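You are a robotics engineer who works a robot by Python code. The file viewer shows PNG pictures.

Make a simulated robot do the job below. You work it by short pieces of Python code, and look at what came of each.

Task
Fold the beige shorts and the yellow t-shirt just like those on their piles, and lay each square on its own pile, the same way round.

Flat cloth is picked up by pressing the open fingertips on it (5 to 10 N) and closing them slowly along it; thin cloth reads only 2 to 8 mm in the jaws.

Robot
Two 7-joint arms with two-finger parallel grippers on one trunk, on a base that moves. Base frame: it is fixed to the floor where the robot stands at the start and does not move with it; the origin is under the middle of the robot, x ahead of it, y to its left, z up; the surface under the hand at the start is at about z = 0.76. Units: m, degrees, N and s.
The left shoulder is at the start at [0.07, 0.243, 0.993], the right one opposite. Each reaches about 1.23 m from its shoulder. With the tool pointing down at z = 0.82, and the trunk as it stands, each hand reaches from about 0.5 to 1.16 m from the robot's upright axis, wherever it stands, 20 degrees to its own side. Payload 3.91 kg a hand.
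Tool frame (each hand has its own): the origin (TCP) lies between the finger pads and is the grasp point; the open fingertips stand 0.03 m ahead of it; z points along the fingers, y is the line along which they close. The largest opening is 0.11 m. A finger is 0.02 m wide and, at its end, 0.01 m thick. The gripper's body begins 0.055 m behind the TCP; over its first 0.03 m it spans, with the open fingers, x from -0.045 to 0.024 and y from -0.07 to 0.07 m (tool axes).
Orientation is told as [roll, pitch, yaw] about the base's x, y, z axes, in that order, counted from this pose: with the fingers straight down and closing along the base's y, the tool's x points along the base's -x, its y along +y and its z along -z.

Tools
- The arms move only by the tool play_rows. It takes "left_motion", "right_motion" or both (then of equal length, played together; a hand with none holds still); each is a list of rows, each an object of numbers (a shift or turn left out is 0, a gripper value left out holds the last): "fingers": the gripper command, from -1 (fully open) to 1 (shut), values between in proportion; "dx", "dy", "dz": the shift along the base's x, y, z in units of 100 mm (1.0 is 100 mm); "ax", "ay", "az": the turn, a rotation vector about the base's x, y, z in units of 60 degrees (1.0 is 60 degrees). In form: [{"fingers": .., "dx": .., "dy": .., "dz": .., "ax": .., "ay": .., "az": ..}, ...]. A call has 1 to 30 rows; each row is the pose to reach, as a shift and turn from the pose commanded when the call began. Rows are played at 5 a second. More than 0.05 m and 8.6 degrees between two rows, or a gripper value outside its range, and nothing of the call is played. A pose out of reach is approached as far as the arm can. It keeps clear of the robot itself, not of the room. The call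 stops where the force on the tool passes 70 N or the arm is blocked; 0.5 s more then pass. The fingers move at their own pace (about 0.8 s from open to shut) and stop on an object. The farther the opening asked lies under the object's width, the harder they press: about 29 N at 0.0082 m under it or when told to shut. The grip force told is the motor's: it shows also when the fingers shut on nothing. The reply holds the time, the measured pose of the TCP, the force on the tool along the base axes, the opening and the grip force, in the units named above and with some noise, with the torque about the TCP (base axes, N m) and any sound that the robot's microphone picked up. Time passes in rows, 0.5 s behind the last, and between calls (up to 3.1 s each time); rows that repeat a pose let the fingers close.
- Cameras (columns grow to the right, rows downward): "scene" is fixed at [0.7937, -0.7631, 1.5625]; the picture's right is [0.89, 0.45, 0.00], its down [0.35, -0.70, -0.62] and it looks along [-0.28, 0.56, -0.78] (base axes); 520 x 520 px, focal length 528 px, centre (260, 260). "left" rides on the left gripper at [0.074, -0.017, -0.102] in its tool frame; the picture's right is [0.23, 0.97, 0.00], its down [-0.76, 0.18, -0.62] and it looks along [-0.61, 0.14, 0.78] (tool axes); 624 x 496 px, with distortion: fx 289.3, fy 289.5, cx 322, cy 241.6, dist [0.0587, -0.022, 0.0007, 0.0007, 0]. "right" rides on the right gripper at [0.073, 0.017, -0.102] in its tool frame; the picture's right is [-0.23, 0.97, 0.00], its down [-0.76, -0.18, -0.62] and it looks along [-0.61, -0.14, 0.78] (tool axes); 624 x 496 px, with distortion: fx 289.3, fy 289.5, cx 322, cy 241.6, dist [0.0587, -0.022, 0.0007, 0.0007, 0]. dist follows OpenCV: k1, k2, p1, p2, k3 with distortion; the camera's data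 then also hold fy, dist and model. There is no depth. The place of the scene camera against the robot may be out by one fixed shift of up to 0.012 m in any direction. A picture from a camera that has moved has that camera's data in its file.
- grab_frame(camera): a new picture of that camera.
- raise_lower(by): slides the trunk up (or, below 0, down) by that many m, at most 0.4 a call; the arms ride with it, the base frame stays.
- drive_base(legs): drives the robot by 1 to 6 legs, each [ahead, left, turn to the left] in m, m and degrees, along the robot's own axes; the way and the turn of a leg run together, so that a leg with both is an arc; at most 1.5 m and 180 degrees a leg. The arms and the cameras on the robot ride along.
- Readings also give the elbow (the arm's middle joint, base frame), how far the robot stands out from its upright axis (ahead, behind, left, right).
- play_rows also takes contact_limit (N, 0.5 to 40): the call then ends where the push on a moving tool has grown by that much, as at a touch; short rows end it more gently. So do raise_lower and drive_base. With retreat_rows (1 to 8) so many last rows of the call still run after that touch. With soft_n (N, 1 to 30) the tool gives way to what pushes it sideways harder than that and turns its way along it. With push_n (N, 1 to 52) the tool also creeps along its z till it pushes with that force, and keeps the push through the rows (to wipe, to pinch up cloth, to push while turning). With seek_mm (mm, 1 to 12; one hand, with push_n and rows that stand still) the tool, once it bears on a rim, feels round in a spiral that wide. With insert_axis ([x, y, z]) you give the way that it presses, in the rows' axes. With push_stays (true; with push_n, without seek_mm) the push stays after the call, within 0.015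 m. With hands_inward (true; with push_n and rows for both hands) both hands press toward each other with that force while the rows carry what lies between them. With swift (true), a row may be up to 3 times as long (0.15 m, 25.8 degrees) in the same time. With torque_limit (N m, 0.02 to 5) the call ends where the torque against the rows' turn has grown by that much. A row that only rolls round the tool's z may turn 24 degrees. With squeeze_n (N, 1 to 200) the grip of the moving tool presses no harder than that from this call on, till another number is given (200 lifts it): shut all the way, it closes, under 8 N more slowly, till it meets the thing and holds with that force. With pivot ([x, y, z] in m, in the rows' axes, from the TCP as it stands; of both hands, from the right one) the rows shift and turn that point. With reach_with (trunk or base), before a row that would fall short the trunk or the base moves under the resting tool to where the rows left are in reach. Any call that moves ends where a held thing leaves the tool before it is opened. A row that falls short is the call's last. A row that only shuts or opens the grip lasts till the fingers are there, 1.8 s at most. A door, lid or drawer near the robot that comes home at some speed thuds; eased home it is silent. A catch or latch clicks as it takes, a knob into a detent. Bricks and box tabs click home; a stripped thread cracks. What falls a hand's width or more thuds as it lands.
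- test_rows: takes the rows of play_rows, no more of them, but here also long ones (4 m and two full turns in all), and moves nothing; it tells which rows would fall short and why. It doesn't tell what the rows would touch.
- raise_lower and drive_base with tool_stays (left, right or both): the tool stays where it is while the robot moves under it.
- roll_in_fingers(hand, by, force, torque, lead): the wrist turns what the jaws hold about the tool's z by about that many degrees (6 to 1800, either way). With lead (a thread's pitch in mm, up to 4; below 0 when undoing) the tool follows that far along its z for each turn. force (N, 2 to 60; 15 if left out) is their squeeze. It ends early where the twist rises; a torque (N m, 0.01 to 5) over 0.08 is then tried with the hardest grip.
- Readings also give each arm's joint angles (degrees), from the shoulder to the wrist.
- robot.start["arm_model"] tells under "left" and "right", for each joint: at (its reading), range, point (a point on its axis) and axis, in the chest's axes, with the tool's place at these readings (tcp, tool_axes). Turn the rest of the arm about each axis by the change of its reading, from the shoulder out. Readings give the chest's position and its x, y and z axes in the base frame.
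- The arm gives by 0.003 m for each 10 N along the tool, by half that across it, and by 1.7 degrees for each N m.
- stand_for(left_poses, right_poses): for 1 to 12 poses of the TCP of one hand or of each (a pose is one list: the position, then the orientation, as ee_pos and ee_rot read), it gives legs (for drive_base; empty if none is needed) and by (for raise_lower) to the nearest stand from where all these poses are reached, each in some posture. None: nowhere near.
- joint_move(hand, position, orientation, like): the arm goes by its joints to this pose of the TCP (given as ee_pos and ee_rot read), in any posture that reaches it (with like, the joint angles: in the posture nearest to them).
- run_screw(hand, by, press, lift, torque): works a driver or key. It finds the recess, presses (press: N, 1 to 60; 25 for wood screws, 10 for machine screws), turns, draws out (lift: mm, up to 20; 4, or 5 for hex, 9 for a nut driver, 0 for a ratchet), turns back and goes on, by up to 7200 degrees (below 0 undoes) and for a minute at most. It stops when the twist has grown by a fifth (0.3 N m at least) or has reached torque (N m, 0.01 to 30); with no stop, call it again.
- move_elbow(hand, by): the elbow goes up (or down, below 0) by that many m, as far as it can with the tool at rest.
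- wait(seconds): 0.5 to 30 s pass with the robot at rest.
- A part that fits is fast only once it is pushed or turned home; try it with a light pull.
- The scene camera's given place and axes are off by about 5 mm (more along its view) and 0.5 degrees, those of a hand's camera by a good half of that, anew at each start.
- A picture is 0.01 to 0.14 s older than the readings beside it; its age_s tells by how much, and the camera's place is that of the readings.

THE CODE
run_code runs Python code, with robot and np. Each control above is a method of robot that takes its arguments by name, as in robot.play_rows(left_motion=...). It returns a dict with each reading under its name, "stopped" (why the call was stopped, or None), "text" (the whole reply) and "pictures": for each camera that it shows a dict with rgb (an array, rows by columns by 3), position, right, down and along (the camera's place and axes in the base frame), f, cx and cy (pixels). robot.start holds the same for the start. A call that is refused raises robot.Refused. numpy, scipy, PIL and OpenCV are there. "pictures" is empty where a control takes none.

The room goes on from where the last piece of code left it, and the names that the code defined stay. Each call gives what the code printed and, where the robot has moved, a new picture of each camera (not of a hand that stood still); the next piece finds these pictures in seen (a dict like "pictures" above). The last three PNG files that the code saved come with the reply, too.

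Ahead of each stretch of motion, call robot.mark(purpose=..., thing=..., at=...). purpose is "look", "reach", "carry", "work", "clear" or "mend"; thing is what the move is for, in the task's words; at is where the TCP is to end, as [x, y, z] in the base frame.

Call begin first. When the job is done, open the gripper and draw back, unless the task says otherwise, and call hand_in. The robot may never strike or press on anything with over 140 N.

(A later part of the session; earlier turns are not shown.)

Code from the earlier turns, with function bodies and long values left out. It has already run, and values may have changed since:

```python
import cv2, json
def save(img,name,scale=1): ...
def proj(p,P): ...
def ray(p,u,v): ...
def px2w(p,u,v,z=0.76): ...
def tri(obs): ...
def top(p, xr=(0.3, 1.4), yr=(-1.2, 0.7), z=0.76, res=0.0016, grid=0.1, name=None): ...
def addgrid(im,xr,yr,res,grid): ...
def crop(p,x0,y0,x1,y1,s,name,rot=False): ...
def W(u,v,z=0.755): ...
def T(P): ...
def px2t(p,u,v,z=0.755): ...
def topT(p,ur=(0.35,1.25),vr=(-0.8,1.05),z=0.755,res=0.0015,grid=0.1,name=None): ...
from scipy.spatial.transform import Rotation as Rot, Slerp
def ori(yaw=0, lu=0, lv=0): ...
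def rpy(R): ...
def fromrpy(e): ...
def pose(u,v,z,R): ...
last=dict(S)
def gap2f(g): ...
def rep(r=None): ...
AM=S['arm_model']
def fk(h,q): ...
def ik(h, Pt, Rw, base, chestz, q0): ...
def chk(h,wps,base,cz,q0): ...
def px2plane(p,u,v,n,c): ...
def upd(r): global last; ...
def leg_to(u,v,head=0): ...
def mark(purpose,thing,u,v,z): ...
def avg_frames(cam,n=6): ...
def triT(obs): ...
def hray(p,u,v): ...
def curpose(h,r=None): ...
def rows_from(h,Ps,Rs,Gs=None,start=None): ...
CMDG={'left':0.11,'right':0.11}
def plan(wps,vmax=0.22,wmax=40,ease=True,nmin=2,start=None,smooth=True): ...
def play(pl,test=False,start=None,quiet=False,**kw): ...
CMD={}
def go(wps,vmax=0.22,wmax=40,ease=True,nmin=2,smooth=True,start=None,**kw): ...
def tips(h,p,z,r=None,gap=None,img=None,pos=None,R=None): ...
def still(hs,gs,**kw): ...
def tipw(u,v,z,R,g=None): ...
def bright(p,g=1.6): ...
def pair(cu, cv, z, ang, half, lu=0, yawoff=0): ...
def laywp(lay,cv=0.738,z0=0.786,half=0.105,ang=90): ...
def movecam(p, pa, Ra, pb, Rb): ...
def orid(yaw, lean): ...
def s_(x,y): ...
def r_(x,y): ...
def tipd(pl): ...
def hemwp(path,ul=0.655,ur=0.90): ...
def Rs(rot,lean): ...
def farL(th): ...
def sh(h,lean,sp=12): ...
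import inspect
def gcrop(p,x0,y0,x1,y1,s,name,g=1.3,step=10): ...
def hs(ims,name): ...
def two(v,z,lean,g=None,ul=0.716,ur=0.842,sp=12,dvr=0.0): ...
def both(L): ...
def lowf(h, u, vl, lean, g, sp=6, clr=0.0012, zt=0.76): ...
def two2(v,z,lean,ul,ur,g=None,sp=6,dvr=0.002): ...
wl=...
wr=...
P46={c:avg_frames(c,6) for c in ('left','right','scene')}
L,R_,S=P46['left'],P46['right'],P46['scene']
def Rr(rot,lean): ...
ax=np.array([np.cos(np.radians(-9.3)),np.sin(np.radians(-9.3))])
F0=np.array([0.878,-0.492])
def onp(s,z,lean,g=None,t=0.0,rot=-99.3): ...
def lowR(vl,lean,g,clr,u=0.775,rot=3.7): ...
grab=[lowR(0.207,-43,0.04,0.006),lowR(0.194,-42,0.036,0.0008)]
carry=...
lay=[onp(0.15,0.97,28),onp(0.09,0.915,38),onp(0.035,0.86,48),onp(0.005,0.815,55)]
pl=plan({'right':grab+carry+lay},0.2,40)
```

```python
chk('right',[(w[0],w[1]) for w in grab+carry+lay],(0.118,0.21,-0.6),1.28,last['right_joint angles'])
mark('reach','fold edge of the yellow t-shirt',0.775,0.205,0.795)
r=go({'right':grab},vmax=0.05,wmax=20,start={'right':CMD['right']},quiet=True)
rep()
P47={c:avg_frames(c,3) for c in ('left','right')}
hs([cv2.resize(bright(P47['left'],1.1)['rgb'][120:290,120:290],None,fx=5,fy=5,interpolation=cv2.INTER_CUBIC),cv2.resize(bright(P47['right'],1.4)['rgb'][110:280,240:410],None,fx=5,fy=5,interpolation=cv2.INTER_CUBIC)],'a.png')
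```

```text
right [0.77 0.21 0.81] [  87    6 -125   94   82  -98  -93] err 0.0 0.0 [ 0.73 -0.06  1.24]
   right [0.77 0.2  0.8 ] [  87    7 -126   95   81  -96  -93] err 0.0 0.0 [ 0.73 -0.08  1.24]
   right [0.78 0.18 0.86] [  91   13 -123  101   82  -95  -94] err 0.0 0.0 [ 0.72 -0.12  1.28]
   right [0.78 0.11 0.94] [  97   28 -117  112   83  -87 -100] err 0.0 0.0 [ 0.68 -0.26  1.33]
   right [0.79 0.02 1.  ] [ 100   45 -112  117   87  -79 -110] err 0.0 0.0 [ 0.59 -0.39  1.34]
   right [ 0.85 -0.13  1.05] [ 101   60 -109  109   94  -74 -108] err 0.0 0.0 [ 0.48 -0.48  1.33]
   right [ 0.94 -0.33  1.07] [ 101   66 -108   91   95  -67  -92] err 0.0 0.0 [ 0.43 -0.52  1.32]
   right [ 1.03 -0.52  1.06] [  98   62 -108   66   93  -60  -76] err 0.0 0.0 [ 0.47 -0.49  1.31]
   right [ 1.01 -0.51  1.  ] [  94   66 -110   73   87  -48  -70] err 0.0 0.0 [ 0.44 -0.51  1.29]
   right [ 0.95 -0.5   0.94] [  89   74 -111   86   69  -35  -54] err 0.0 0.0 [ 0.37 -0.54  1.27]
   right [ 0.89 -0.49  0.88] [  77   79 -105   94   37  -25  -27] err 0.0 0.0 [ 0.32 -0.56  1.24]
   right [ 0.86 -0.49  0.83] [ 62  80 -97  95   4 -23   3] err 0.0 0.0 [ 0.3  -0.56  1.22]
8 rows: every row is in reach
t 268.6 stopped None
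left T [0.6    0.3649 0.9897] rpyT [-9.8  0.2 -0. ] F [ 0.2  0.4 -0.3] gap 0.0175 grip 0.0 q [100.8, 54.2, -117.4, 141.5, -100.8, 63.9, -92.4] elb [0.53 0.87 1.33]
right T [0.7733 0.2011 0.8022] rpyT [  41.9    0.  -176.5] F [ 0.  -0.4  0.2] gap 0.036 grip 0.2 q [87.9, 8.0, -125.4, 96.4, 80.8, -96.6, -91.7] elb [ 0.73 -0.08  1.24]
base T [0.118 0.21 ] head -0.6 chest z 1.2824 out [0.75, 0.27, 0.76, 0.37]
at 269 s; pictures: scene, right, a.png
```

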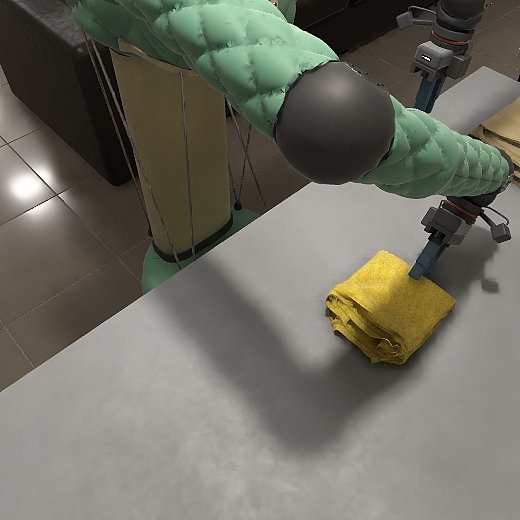

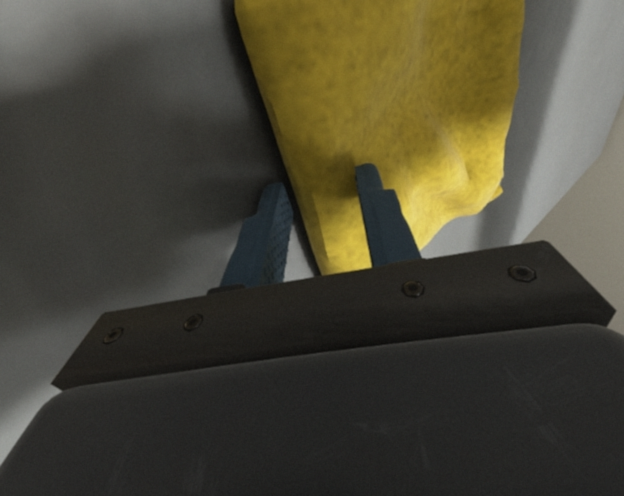

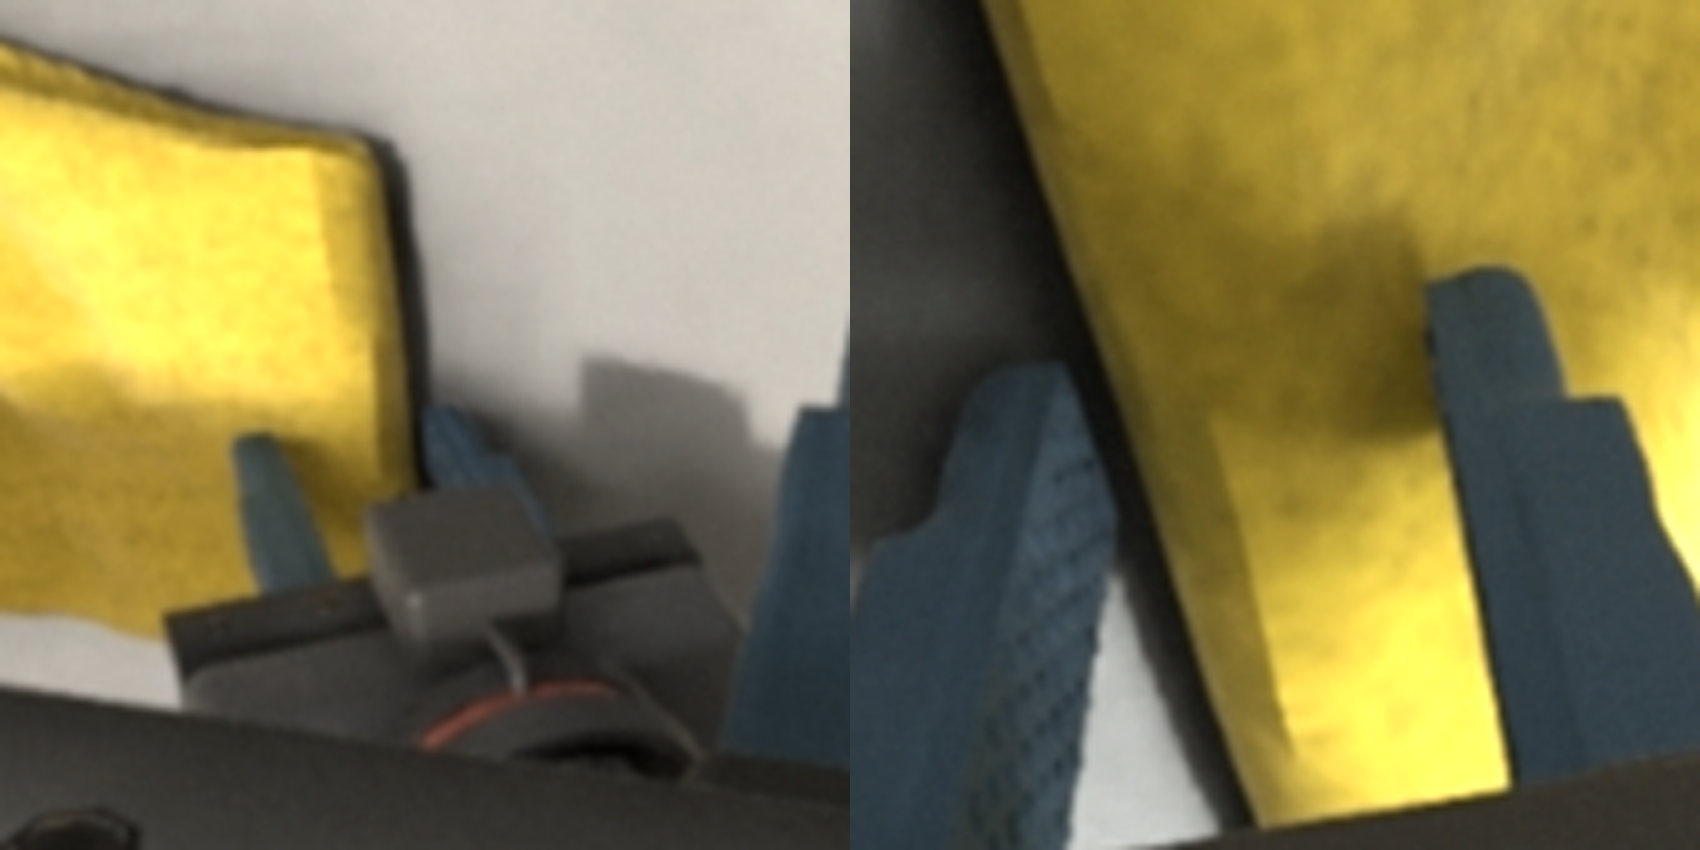

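```python
seq=[(0.192,0.036,0.028),(0.189,0.033,0.021),(0.186,0.027,0.014),(0.184,0.021,0.014),(0.182,0.016,0.0),(0.180,0.012,0.0),(0.178,0.007,0.0),(0.178,0.007,0.0),(0.178,0.007,0.0),(0.178,0.007,0.0)]
ws=[lowR(v,-42,g,0.0010) for v,g,c in seq]
rows=rows_from('right',[w[0] for w in ws],[w[1] for w in ws],[c for v,g,c in seq],CMD['right'])
r=upd(robot.play_rows(right_motion=rows)); CMD['right']=(np.array(ws[-1][0]),ws[-1][1]); CMDG['right']=0.0; rep()
P48={c:avg_frames(c,3) for c in ('left','right','scene')}
hs([cv2.resize(bright(P48['left'],1.1)['rgb'][110:280,70:240],None,fx=5,fy=5,interpolation=cv2.INTER_CUBIC),cv2.resize(bright(P48['right'],1.4)['rgb'][110:280,240:410],None,fx=5,fy=5,interpolation=cv2.INTER_CUBIC)],'a.png'); gcrop(P48['scene'],310,185,520,385,5,'c.png',1.2)
```

```text
t 271.3 stopped None
left T [0.6    0.365  0.9897] rpyT [-9.8  0.2 -0. ] F [ 0.2  0.4 -0.3] gap 0.0175 grip 0.1 q [100.8, 54.2, -117.4, 141.5, -100.8, 63.9, -92.4] elb [0.53 0.87 1.33]
right T [0.7738 0.1957 0.7931] rpyT [ 4.190e+01 -1.000e-01 -1.765e+02] F [0.  0.  0.5] gap 0.0038 grip 12.8 q [87.2, 8.3, -125.8, 96.0, 80.2, -96.2, -91.9] elb [ 0.73 -0.08  1.24]
base T [0.118 0.21 ] head -0.6 chest z 1.2824 out [0.75, 0.27, 0.76, 0.37]
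at 272 s; pictures: scene, right, a.png, c.png
```

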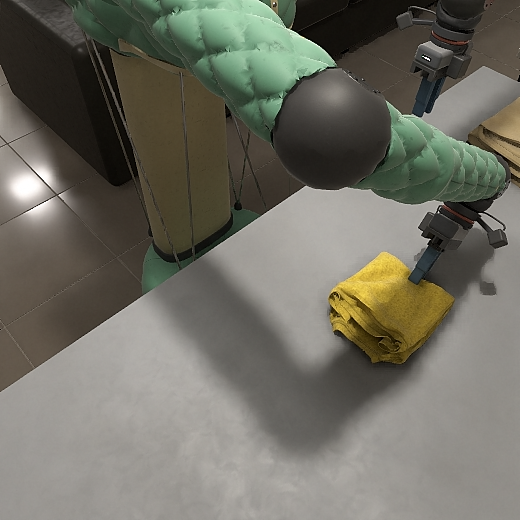

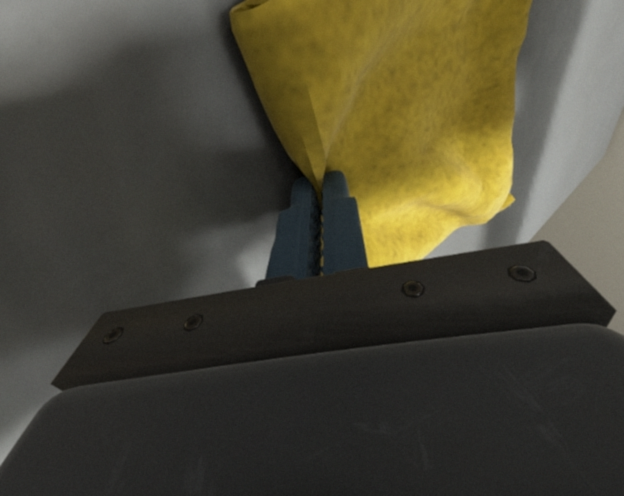

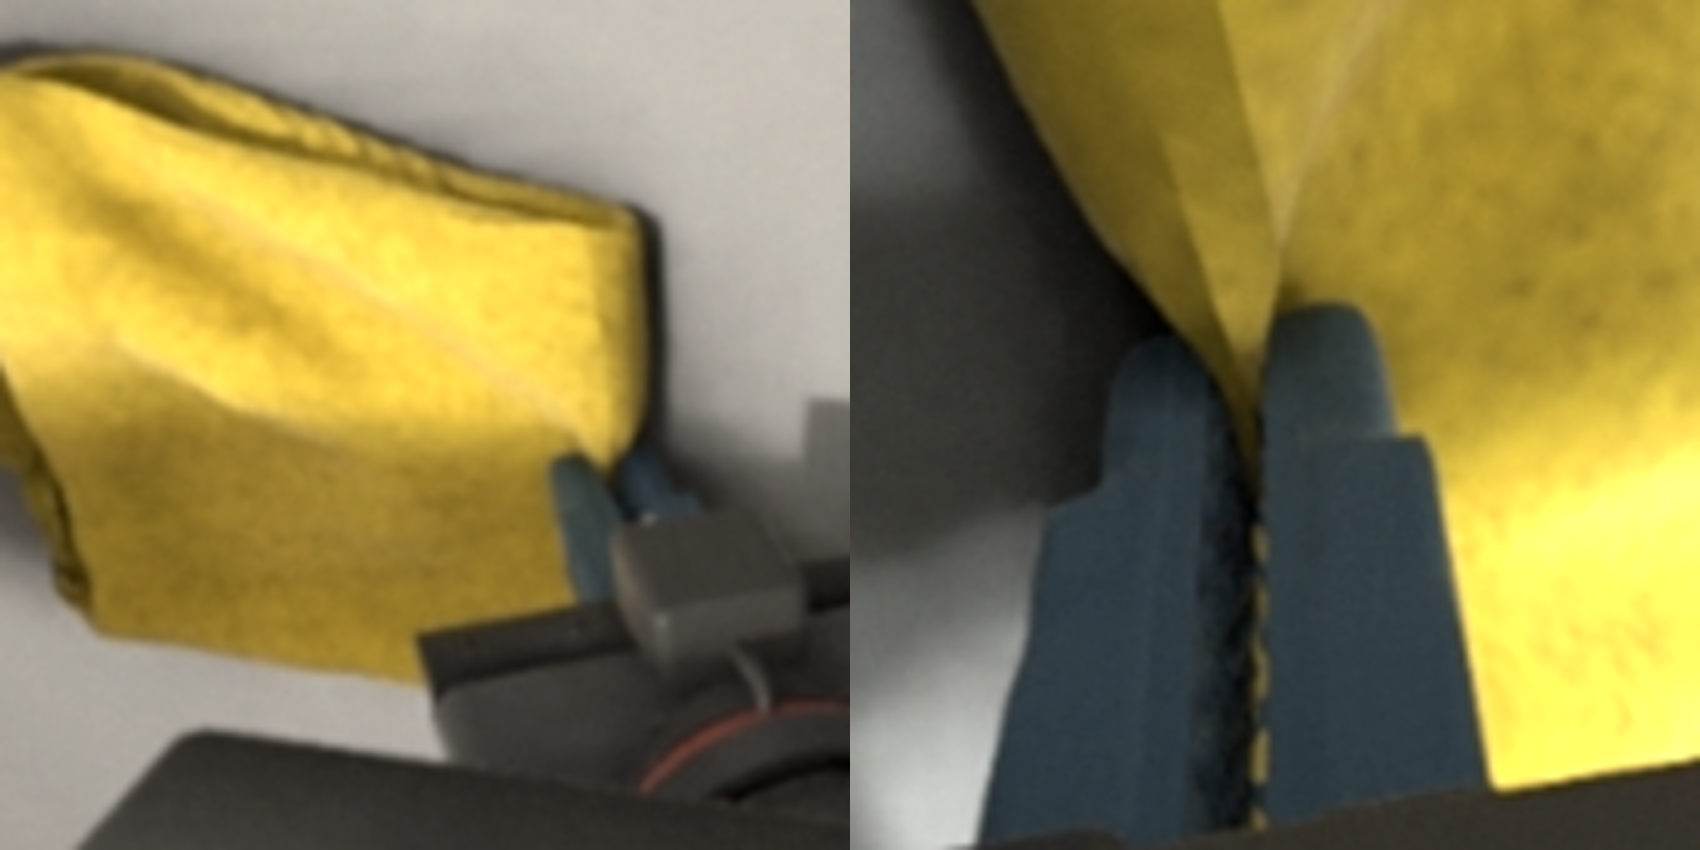

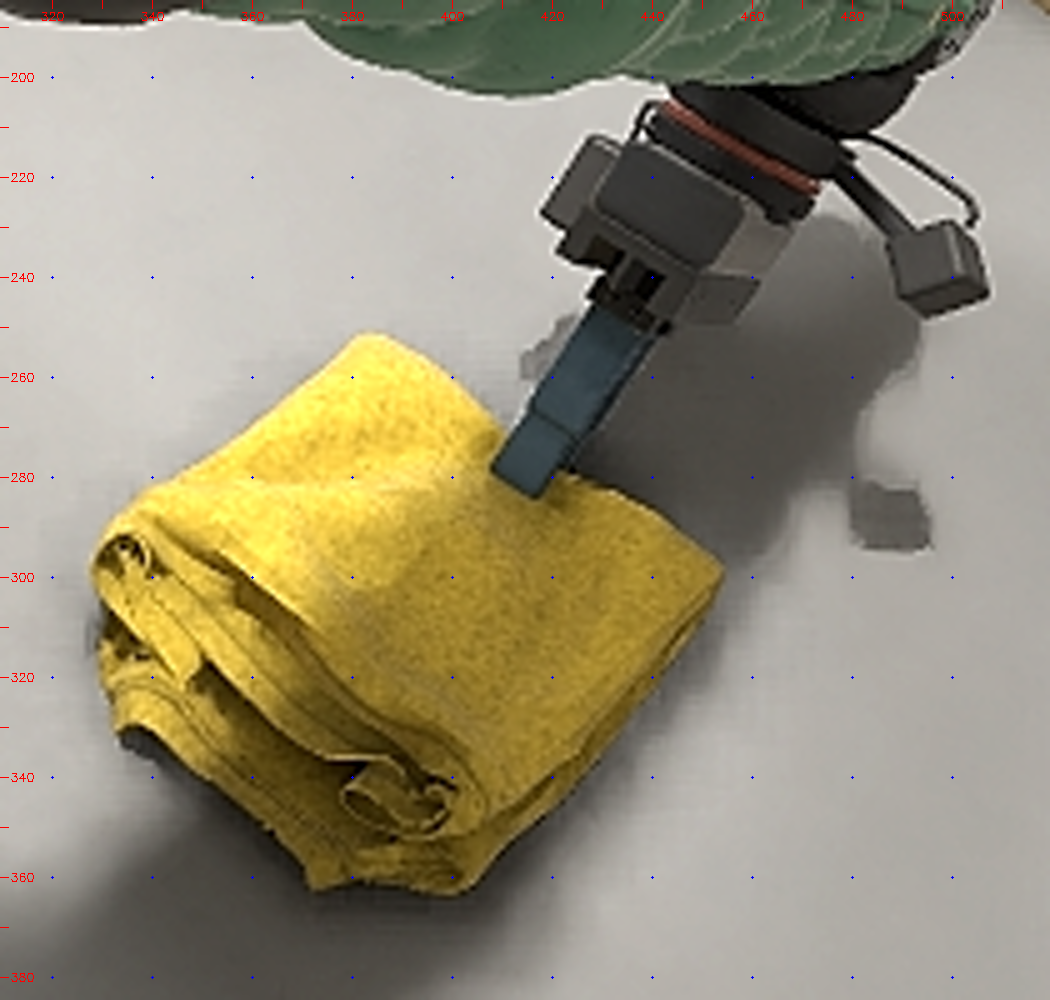

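```python
lift=[tipw(0.777,0.16,0.835,Rr(3.7,-38)),tipw(0.78,0.105,0.915,Rr(3.7,-22)),tipw(0.787,0.03,0.975,Rr(0,-6)),tipw(0.815,-0.06,1.015,Rr(-14,3))]
mark('carry','yellow t-shirt',0.815,-0.06,1.045)
r=go({'right':lift},vmax=0.14,wmax=32,start={'right':CMD['right']},squeeze_n=20)
P49={c:avg_frames(c,4) for c in ('left','right','scene')}
hs([bright(P49['left'],1.2)['rgb'],bright(P49['right'],1.4)['rgb']],'a.png'); gcrop(P49['scene'],290,220,520,450,4,'c.png',1.2)
```

```text
16 rows: every row is in reach
t 275.8 stopped None
left T [0.5999 0.3634 0.99  ] rpyT [-9.7  0.2 -0. ] F [ 0.2  0.1 -0.1] gap 0.0175 grip 0.1 q [101.3, 54.4, -117.8, 141.5, -100.4, 63.7, -92.8] elb [0.53 0.87 1.33]
right T [ 0.8132 -0.062   1.0458] rpyT [-3.300e+00 -1.000e-01  1.659e+02] F [0.1 0.3 0. ] gap 0.0038 grip 17.1 q [101.9, 56.6, -109.1, 116.1, 92.6, -75.6, -108.1] elb [ 0.51 -0.47  1.34]
base T [0.118 0.21 ] head -0.6 chest z 1.2804 out [0.79, 0.27, 0.75, 0.77]
at 278 s; pictures: scene, right, a.png, c.png
```

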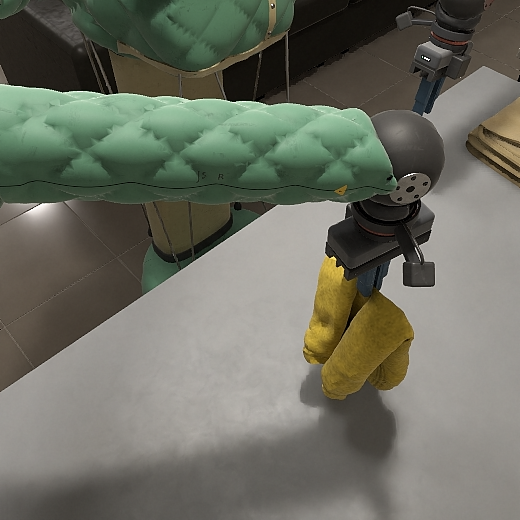

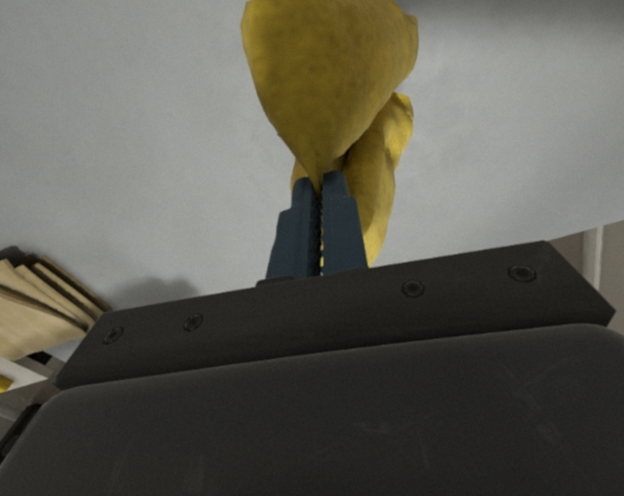

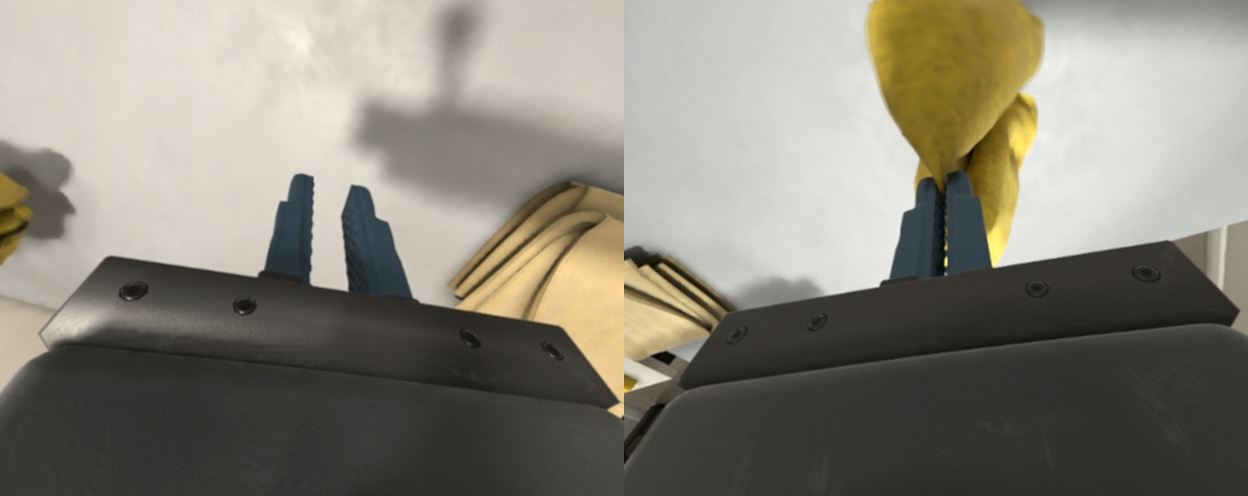

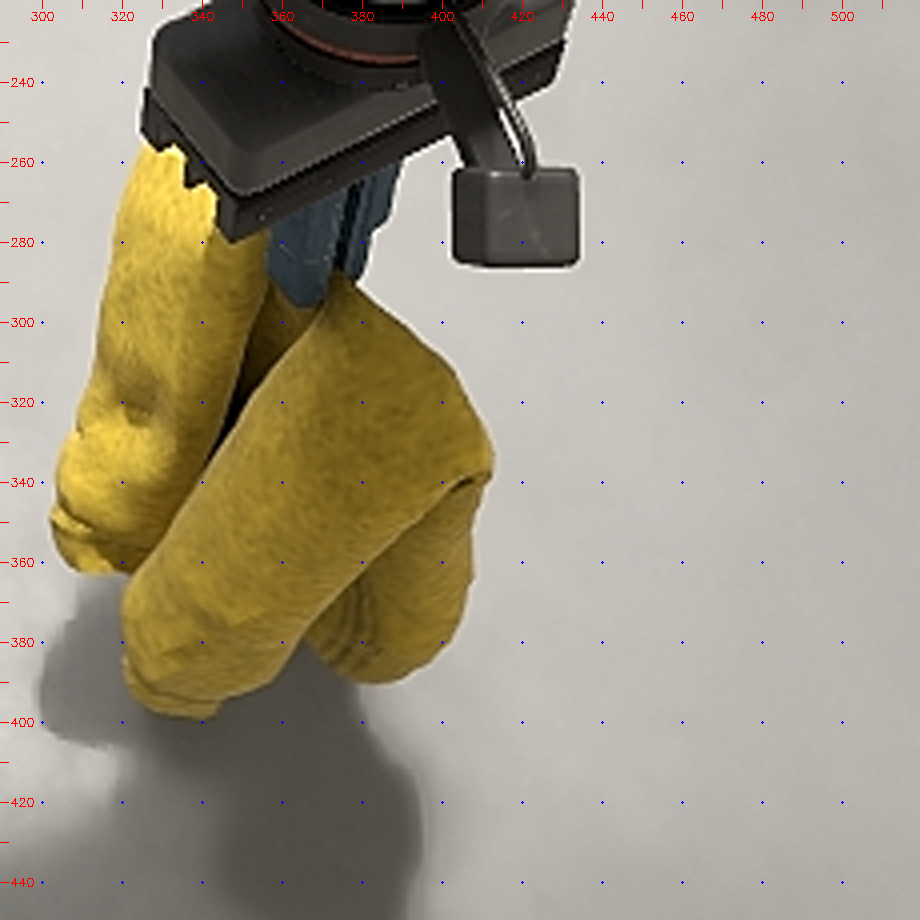

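```python
print(np.round(AM['right']['range']),np.round(AM['left']['range']))
def Rh(h,rot,lean,sp): return Rot.from_euler('z',rot,degrees=True)*sh(h,lean,sp)
def pair(u,v,z,rot,lean,g=None,hw=0.056,sp=8):
    e=np.array([np.cos(np.radians(rot)),np.sin(np.radians(rot))])
    return tipw(u-e[0]*hw,v-e[1]*hw,z,Rh('left',rot,lean,sp),g),tipw(u+e[0]*hw,v+e[1]*hw,z,Rh('right',rot,lean,sp),g)
def ponp(s,z,lean,g=None,t=0.0,rot=-99.3,**k):
    p=F0+ax*s+np.array([-ax[1],ax[0]])*t; return pair(p[0],p[1],z,rot,lean,g,**k)
def path2(u,v,rot):
    n=np.array([np.sin(np.radians(rot)),-np.cos(np.radians(rot))])
    f=lambda d,z,l: pair(u+n[0]*d,v+n[1]*d,z,rot,l)
    return [f(0,0.77,-42),f(0.02,0.835,-36),f(0.08,0.915,-20),f(0.15,0.98,-4),pair(0.85,-0.22,1.02,(rot-99)/2+5,10),pair(0.96,-0.40,1.035,-85,20),ponp(0.16,1.03,27),ponp(0.145,0.97,30),ponp(0.09,0.915,38),ponp(0.035,0.86,47),ponp(0.005,0.815,52)]
for base,cz,(u,v,rot) in [((0.125,0.10,-30),1.28,(0.78,0.12,-20))]:
    pp=path2(u,v,rot)
    chk('left',[(a[0],a[1]) for a,b in pp],base,cz,[90,40,-120,120,-100,50,-100]); print()
    chk('right',[(b[0],b[1]) for a,b in pp],base,cz,[88,0,-124,80,85,-100,-92])
```

```text
[[ -66.  170.]
 [ -23.  147.]
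 [-147.  147.]
 [   2.  144.]
 [-164.  164.]
 [-115.  115.]
 [-172.  172.]] [[ -66.  170.]
 [ -23.  147.]
 [-147.  147.]
 [   2.  144.]
 [-164.  164.]
 [-115.  115.]
 [-172.  172.]]
   left [0.73 0.16 0.79] [  77   81 -123  123  -84   17 -146] err 0.0 0.0 [0.67 0.68 1.23]
   left [0.72 0.14 0.86] [  82   82 -119  131 -102   28 -123] err 0.0 0.0 [0.66 0.69 1.25]
   left [0.7  0.07 0.94] [  90   73 -114  139 -113   53  -99] err 0.0 0.0 [0.73 0.62 1.27]
   left [0.67 0.   1.01] [  98   56 -112  139 -107   74  -84] err 0.0 0.0 [0.81 0.48 1.31]
   left [ 0.81 -0.17  1.05] [ 101   37 -109  112  -99   78 -129] err 0.0 0.0 [0.85 0.31 1.36]
   left [ 0.94 -0.34  1.06] [ 109   17 -125   84  -90   59 -169] err 0.8 0.3 [0.81 0.14 1.44]
   left [ 1.03 -0.46  1.06] [ 112    1 -144   70  -90   37 -169] err 30.4 11.5 [0.75 0.01 1.46]
   left [ 1.02 -0.45  1.  ] [ 108    0 -144   69  -93   37 -169] err 18.9 7.0 [ 0.75 -0.    1.42]
   left [ 0.96 -0.44  0.94] [ 105   -2 -144   72 -104   40 -161] err 0.0 0.0 [ 0.75 -0.02  1.4 ]
   left [ 0.9  -0.43  0.88] [ 102   -3 -144   79 -126   49 -140] err 0.0 0.0 [ 0.75 -0.04  1.37]
   left [ 0.87 -0.43  0.83] [  97   -4 -144   80 -135   56 -133] err 0.0 0.0 [ 0.74 -0.05  1.32]

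   right [0.84 0.12 0.79] [  67  -20 -103   60   71 -112 -103] err 35.7 5.9 [ 0.57 -0.18  1.08]
   right [0.84 0.1  0.86] [  74  -20 -103   63   79 -112 -102] err 6.1 1.0 [ 0.59 -0.19  1.14]
   right [0.81 0.03 0.94] [  77   -7  -94   81   82 -107 -100] err 0.0 0.0 [ 0.57 -0.32  1.16]
   right [ 0.79 -0.04  1.01] [  77    7  -85   95   84 -100 -102] err 0.0 0.0 [ 0.51 -0.43  1.16]
   right [ 0.88 -0.27  1.05] [ 76  21 -75  84  85 -89 -95] err 0.0 0.0 [ 0.43 -0.53  1.17]
   right [ 0.96 -0.46  1.06] [ 76  24 -70  70  79 -78 -85] err 0.0 0.0 [ 0.4  -0.56  1.18]
   right [ 1.01 -0.58  1.06] [ 77  21 -69  52  76 -68 -85] err 0.0 0.0 [ 0.43 -0.54  1.19]
   right [ 1.   -0.57  1.  ] [ 73  24 -69  57  73 -62 -83] err 0.0 0.0 [ 0.4  -0.55  1.15]
   right [ 0.94 -0.56  0.94] [ 65  32 -69  72  66 -52 -77] err 0.0 0.0 [ 0.32 -0.59  1.1 ]
   right [ 0.88 -0.55  0.88] [ 56  38 -67  82  56 -40 -71] err 0.0 0.0 [ 0.24 -0.6   1.05]
   right [ 0.85 -0.55  0.83] [ 50  40 -66  84  49 -33 -68] err 0.0 0.0 [ 0.21 -0.6   1.02]
at 278 s; pictures: none, as the robot has not moved
```

```python
back=[tipw(0.80,-0.05,0.975,Rr(-7,-8)),tipw(0.788,0.0,0.925,Rr(-2,-22)),tipw(0.782,0.075,0.85,Rr(0,-35)),tipw(0.78,0.125,0.795,Rr(0,-42)),tipw(0.78,0.135,0.774,Rr(0,-43))]
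mark('mend','lay the drooping yellow t-shirt back to take it with both hands',0.78,0.155,0.796)
r=go({'right':back},vmax=0.13,wmax=32,start={'right':CMD['right']})
P50={c:avg_frames(c,4) for c in ('left','right','scene')}
hs([bright(P50['left'],1.2)['rgb'],bright(P50['right'],1.4)['rgb']],'a.png'); gcrop(P50['scene'],280,200,510,430,4,'c.png',1.2)
```

```text
16 rows: every row is in reach
t 281.3 stopped None
left T [0.6    0.365  0.9896] rpyT [-9.8  0.2 -0. ] F [ 0.1  0.1 -0.4] gap 0.0175 grip 0.0 q [101.1, 54.1, -117.8, 141.6, -100.7, 63.7, -92.4] elb [0.53 0.87 1.33]
right T [0.7786 0.157  0.7972] rpyT [ 42.9   0.  179.9] F [ 0.7 -0.6  2.2] gap 0.0038 grip 16.5 q [86.9, 12.3, -125.0, 97.2, 79.8, -97.9, -90.9] elb [ 0.72 -0.12  1.23]
base T [0.118 0.21 ] head -0.6 chest z 1.2821 out [0.76, 0.27, 0.76, 0.41]
at 281 s; pictures: scene, right, a.png, c.png
```

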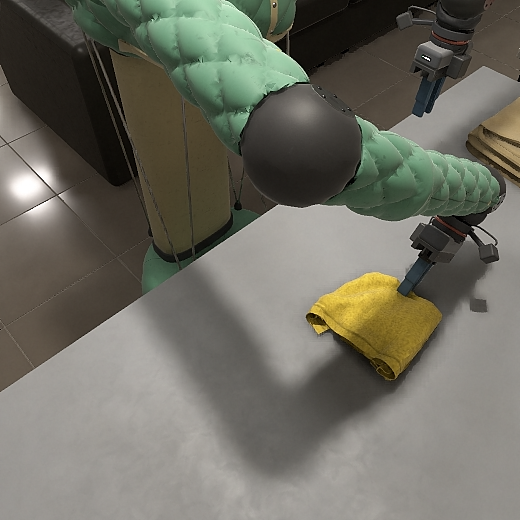

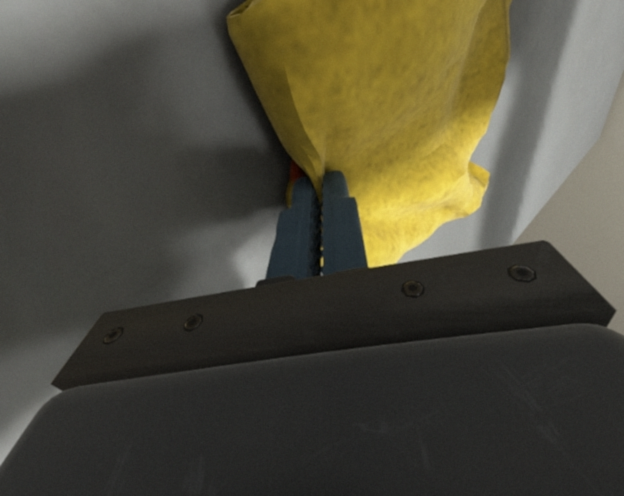

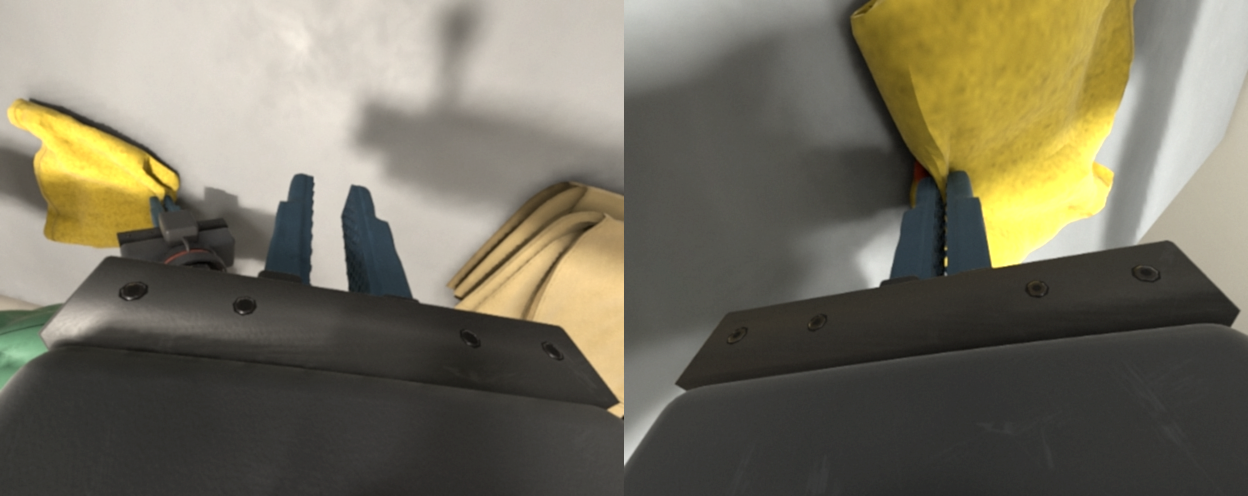

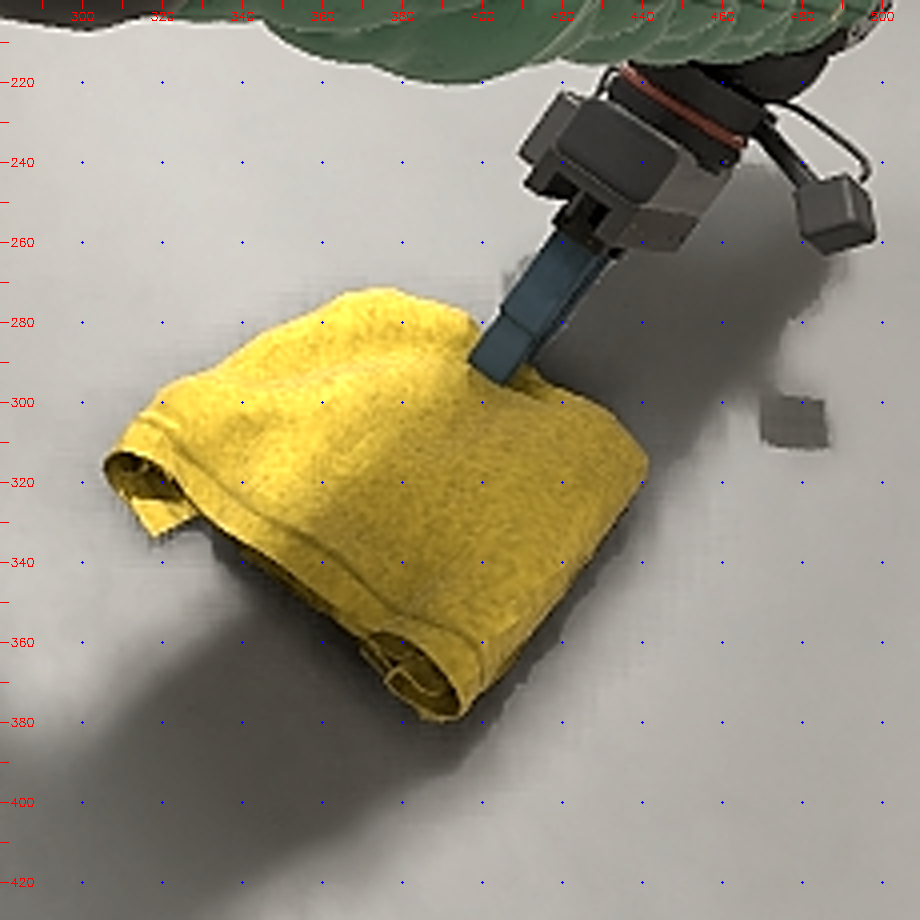

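```python
gcrop(P50['left'],0,80,220,270,5,'a.png',1.1); gcrop(P50['right'],210,0,520,270,4,'b.png',1.7)
hs([cv2.resize(bright(P49['left'],1.3)['rgb'][130:290,0:100],None,fx=5,fy=5,interpolation=cv2.INTER_CUBIC),cv2.resize(bright(P49['scene'],1.6)['rgb'][250:410,290:430],None,fx=5,fy=5,interpolation=cv2.INTER_CUBIC)],'c.png')
L,R_,S=P50['left'],P50['right'],P50['scene']
print('near hem corner',triT([(L,9,110),(S,306,316)])); print('far hem corner',triT([(L,46,237),(S,390,378)])); print('far fold corner',triT([(R_,228,16),(S,441,315)]))
```

```text
near hem corner (array([ 0.7041, -0.0341,  0.7817]), [[-3.3, -3.6], [2.3, 0.8]])
far hem corner (array([ 0.8809, -0.0299,  0.8033]), [[-2.0, -2.5], [2.8, 0.2]])
far fold corner (array([0.8565, 0.1496, 0.767 ]), [[0.3, 0.7], [0.1, 0.1]])
at 281 s; pictures: a.png, b.png, c.png
```

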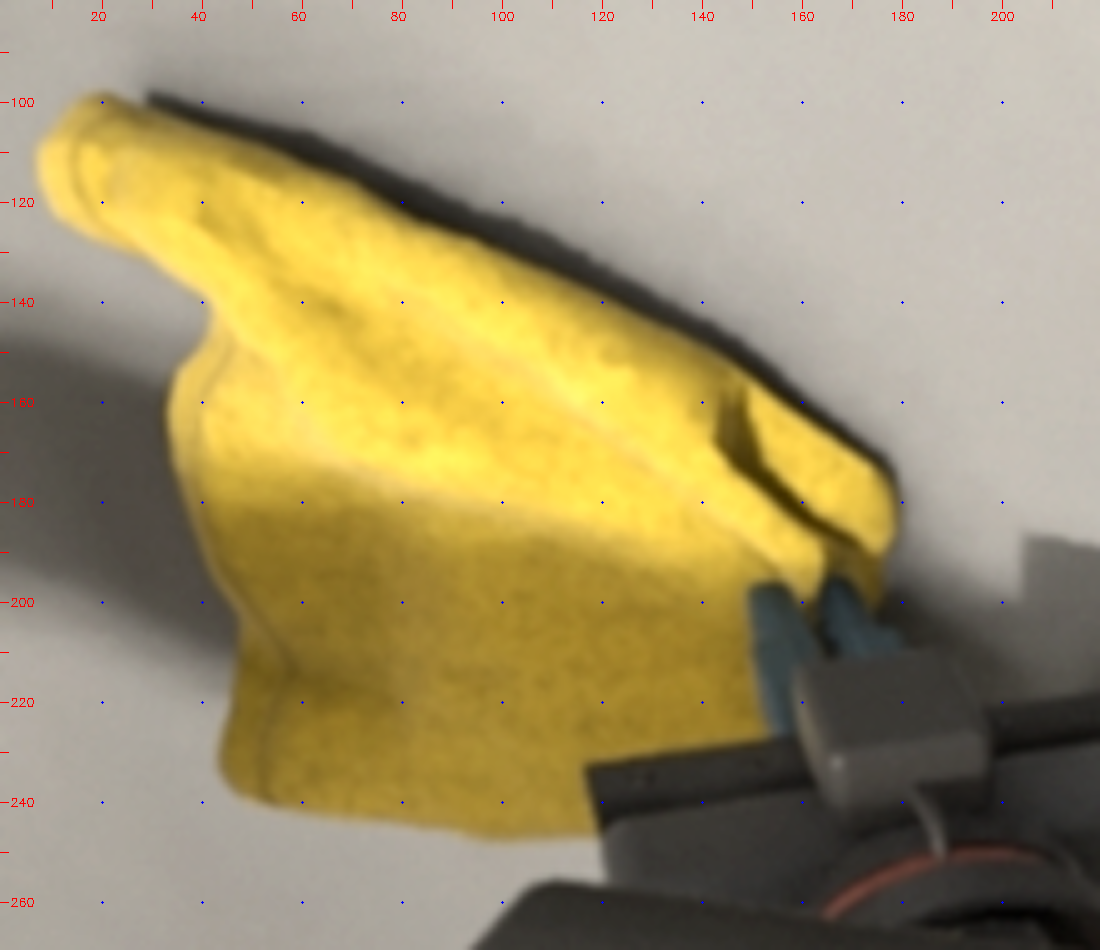

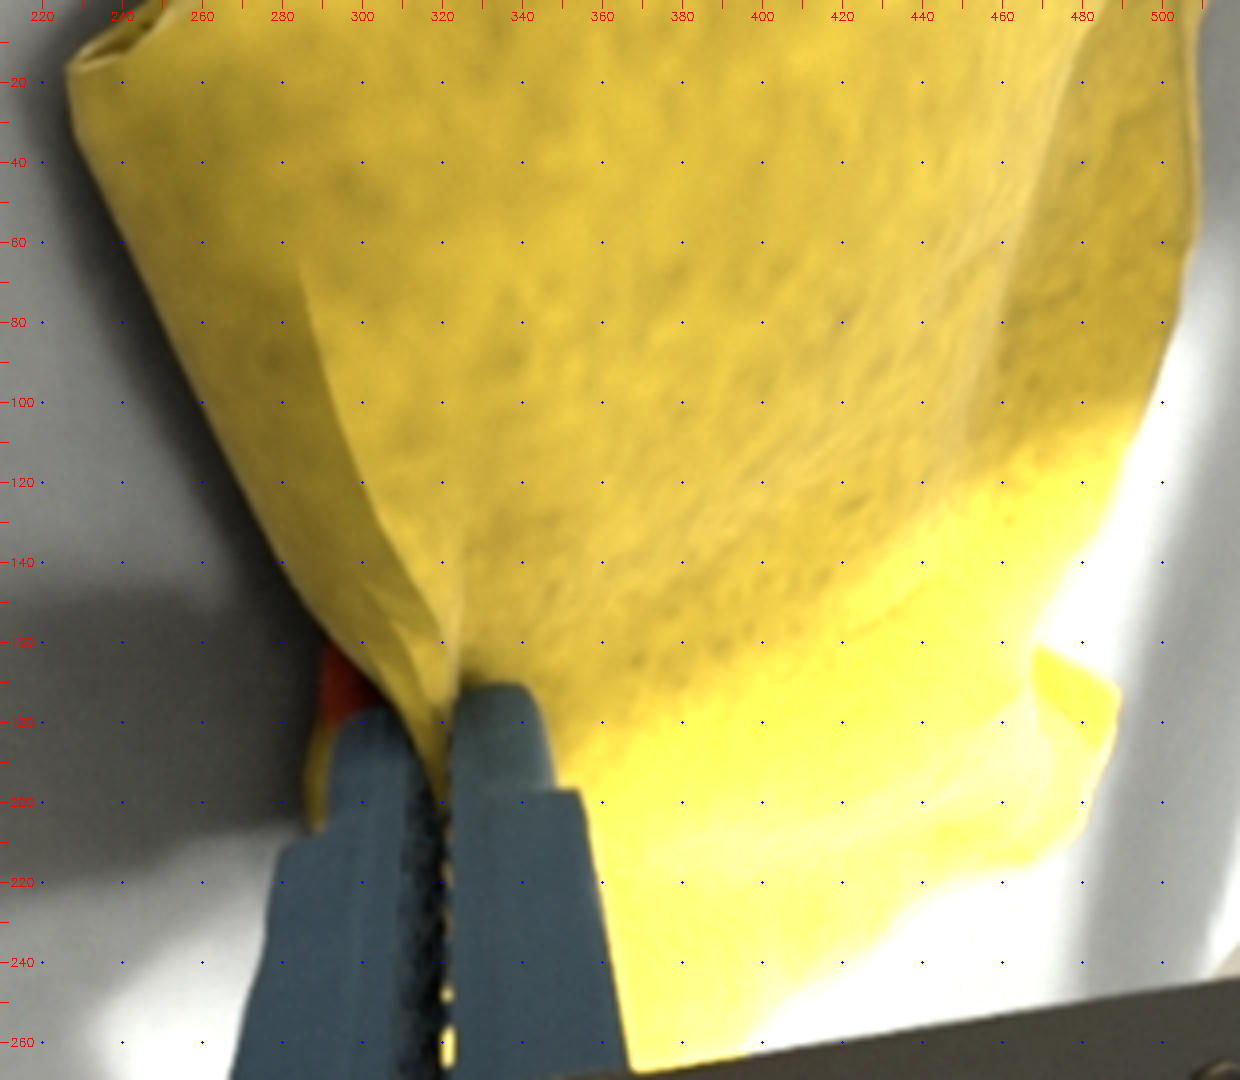

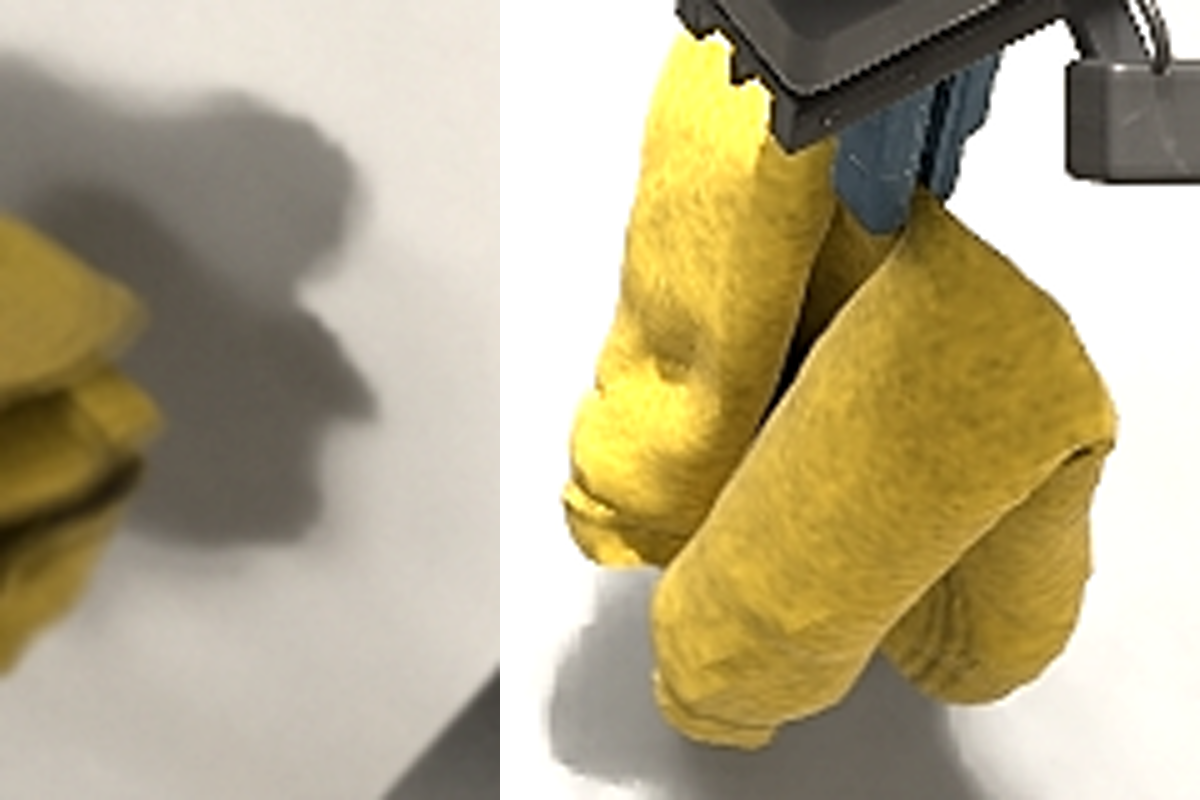

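```python
wr=[tipw(0.782,0.125,0.84,Rr(0,-43)),tipw(0.787,0.09,0.95,Rr(0,-43)),tipw(0.79,0.07,1.03,Rr(0,-43))]
wl=[tipw(0.607,0.30,0.99,sh('left',-20,6),0.03),tipw(0.63,0.20,1.03,sh('left',-35,15),0.045),tipw(0.655,0.135,1.045,sh('left',-43,22),0.05)]
mark('mend','near corner of the yellow t-shirt',0.65,0.155,1.065)
r=go({'left':wl,'right':wr},vmax=0.13,wmax=32,start=dict(CMD))
P51={c:avg_frames(c,6) for c in ('left','right','scene')}
hs([bright(P51['left'],1.3)['rgb'],bright(P51['right'],1.4)['rgb']],'a.png'); gcrop(P51['scene'],280,170,510,400,4,'c.png',1.4)
```

```text
12 rows: every row is in reach
t 285.0 stopped None
left T [0.6438 0.1543 1.0648] rpyT [-44.9 -15.8  15.5] F [1.1 1.1 0.4] gap 0.0497 grip 0.0 q [87.4, 39.5, -100.1, 141.0, -139.7, 53.4, -53.6] elb [0.63 0.76 1.26]
right T [0.789  0.0906 1.0522] rpyT [ 42.7   0.  179.8] F [-0.2 -0.2 -0.2] gap 0.0038 grip 16.7 q [108.4, 22.8, -121.0, 111.7, 92.3, -104.6, -97.0] elb [ 0.68 -0.22  1.43]
base T [0.118 0.21 ] head -0.6 chest z 1.2822 out [0.77, 0.27, 0.64, 0.51]
at 286 s; pictures: scene, right, left, a.png, c.png
```

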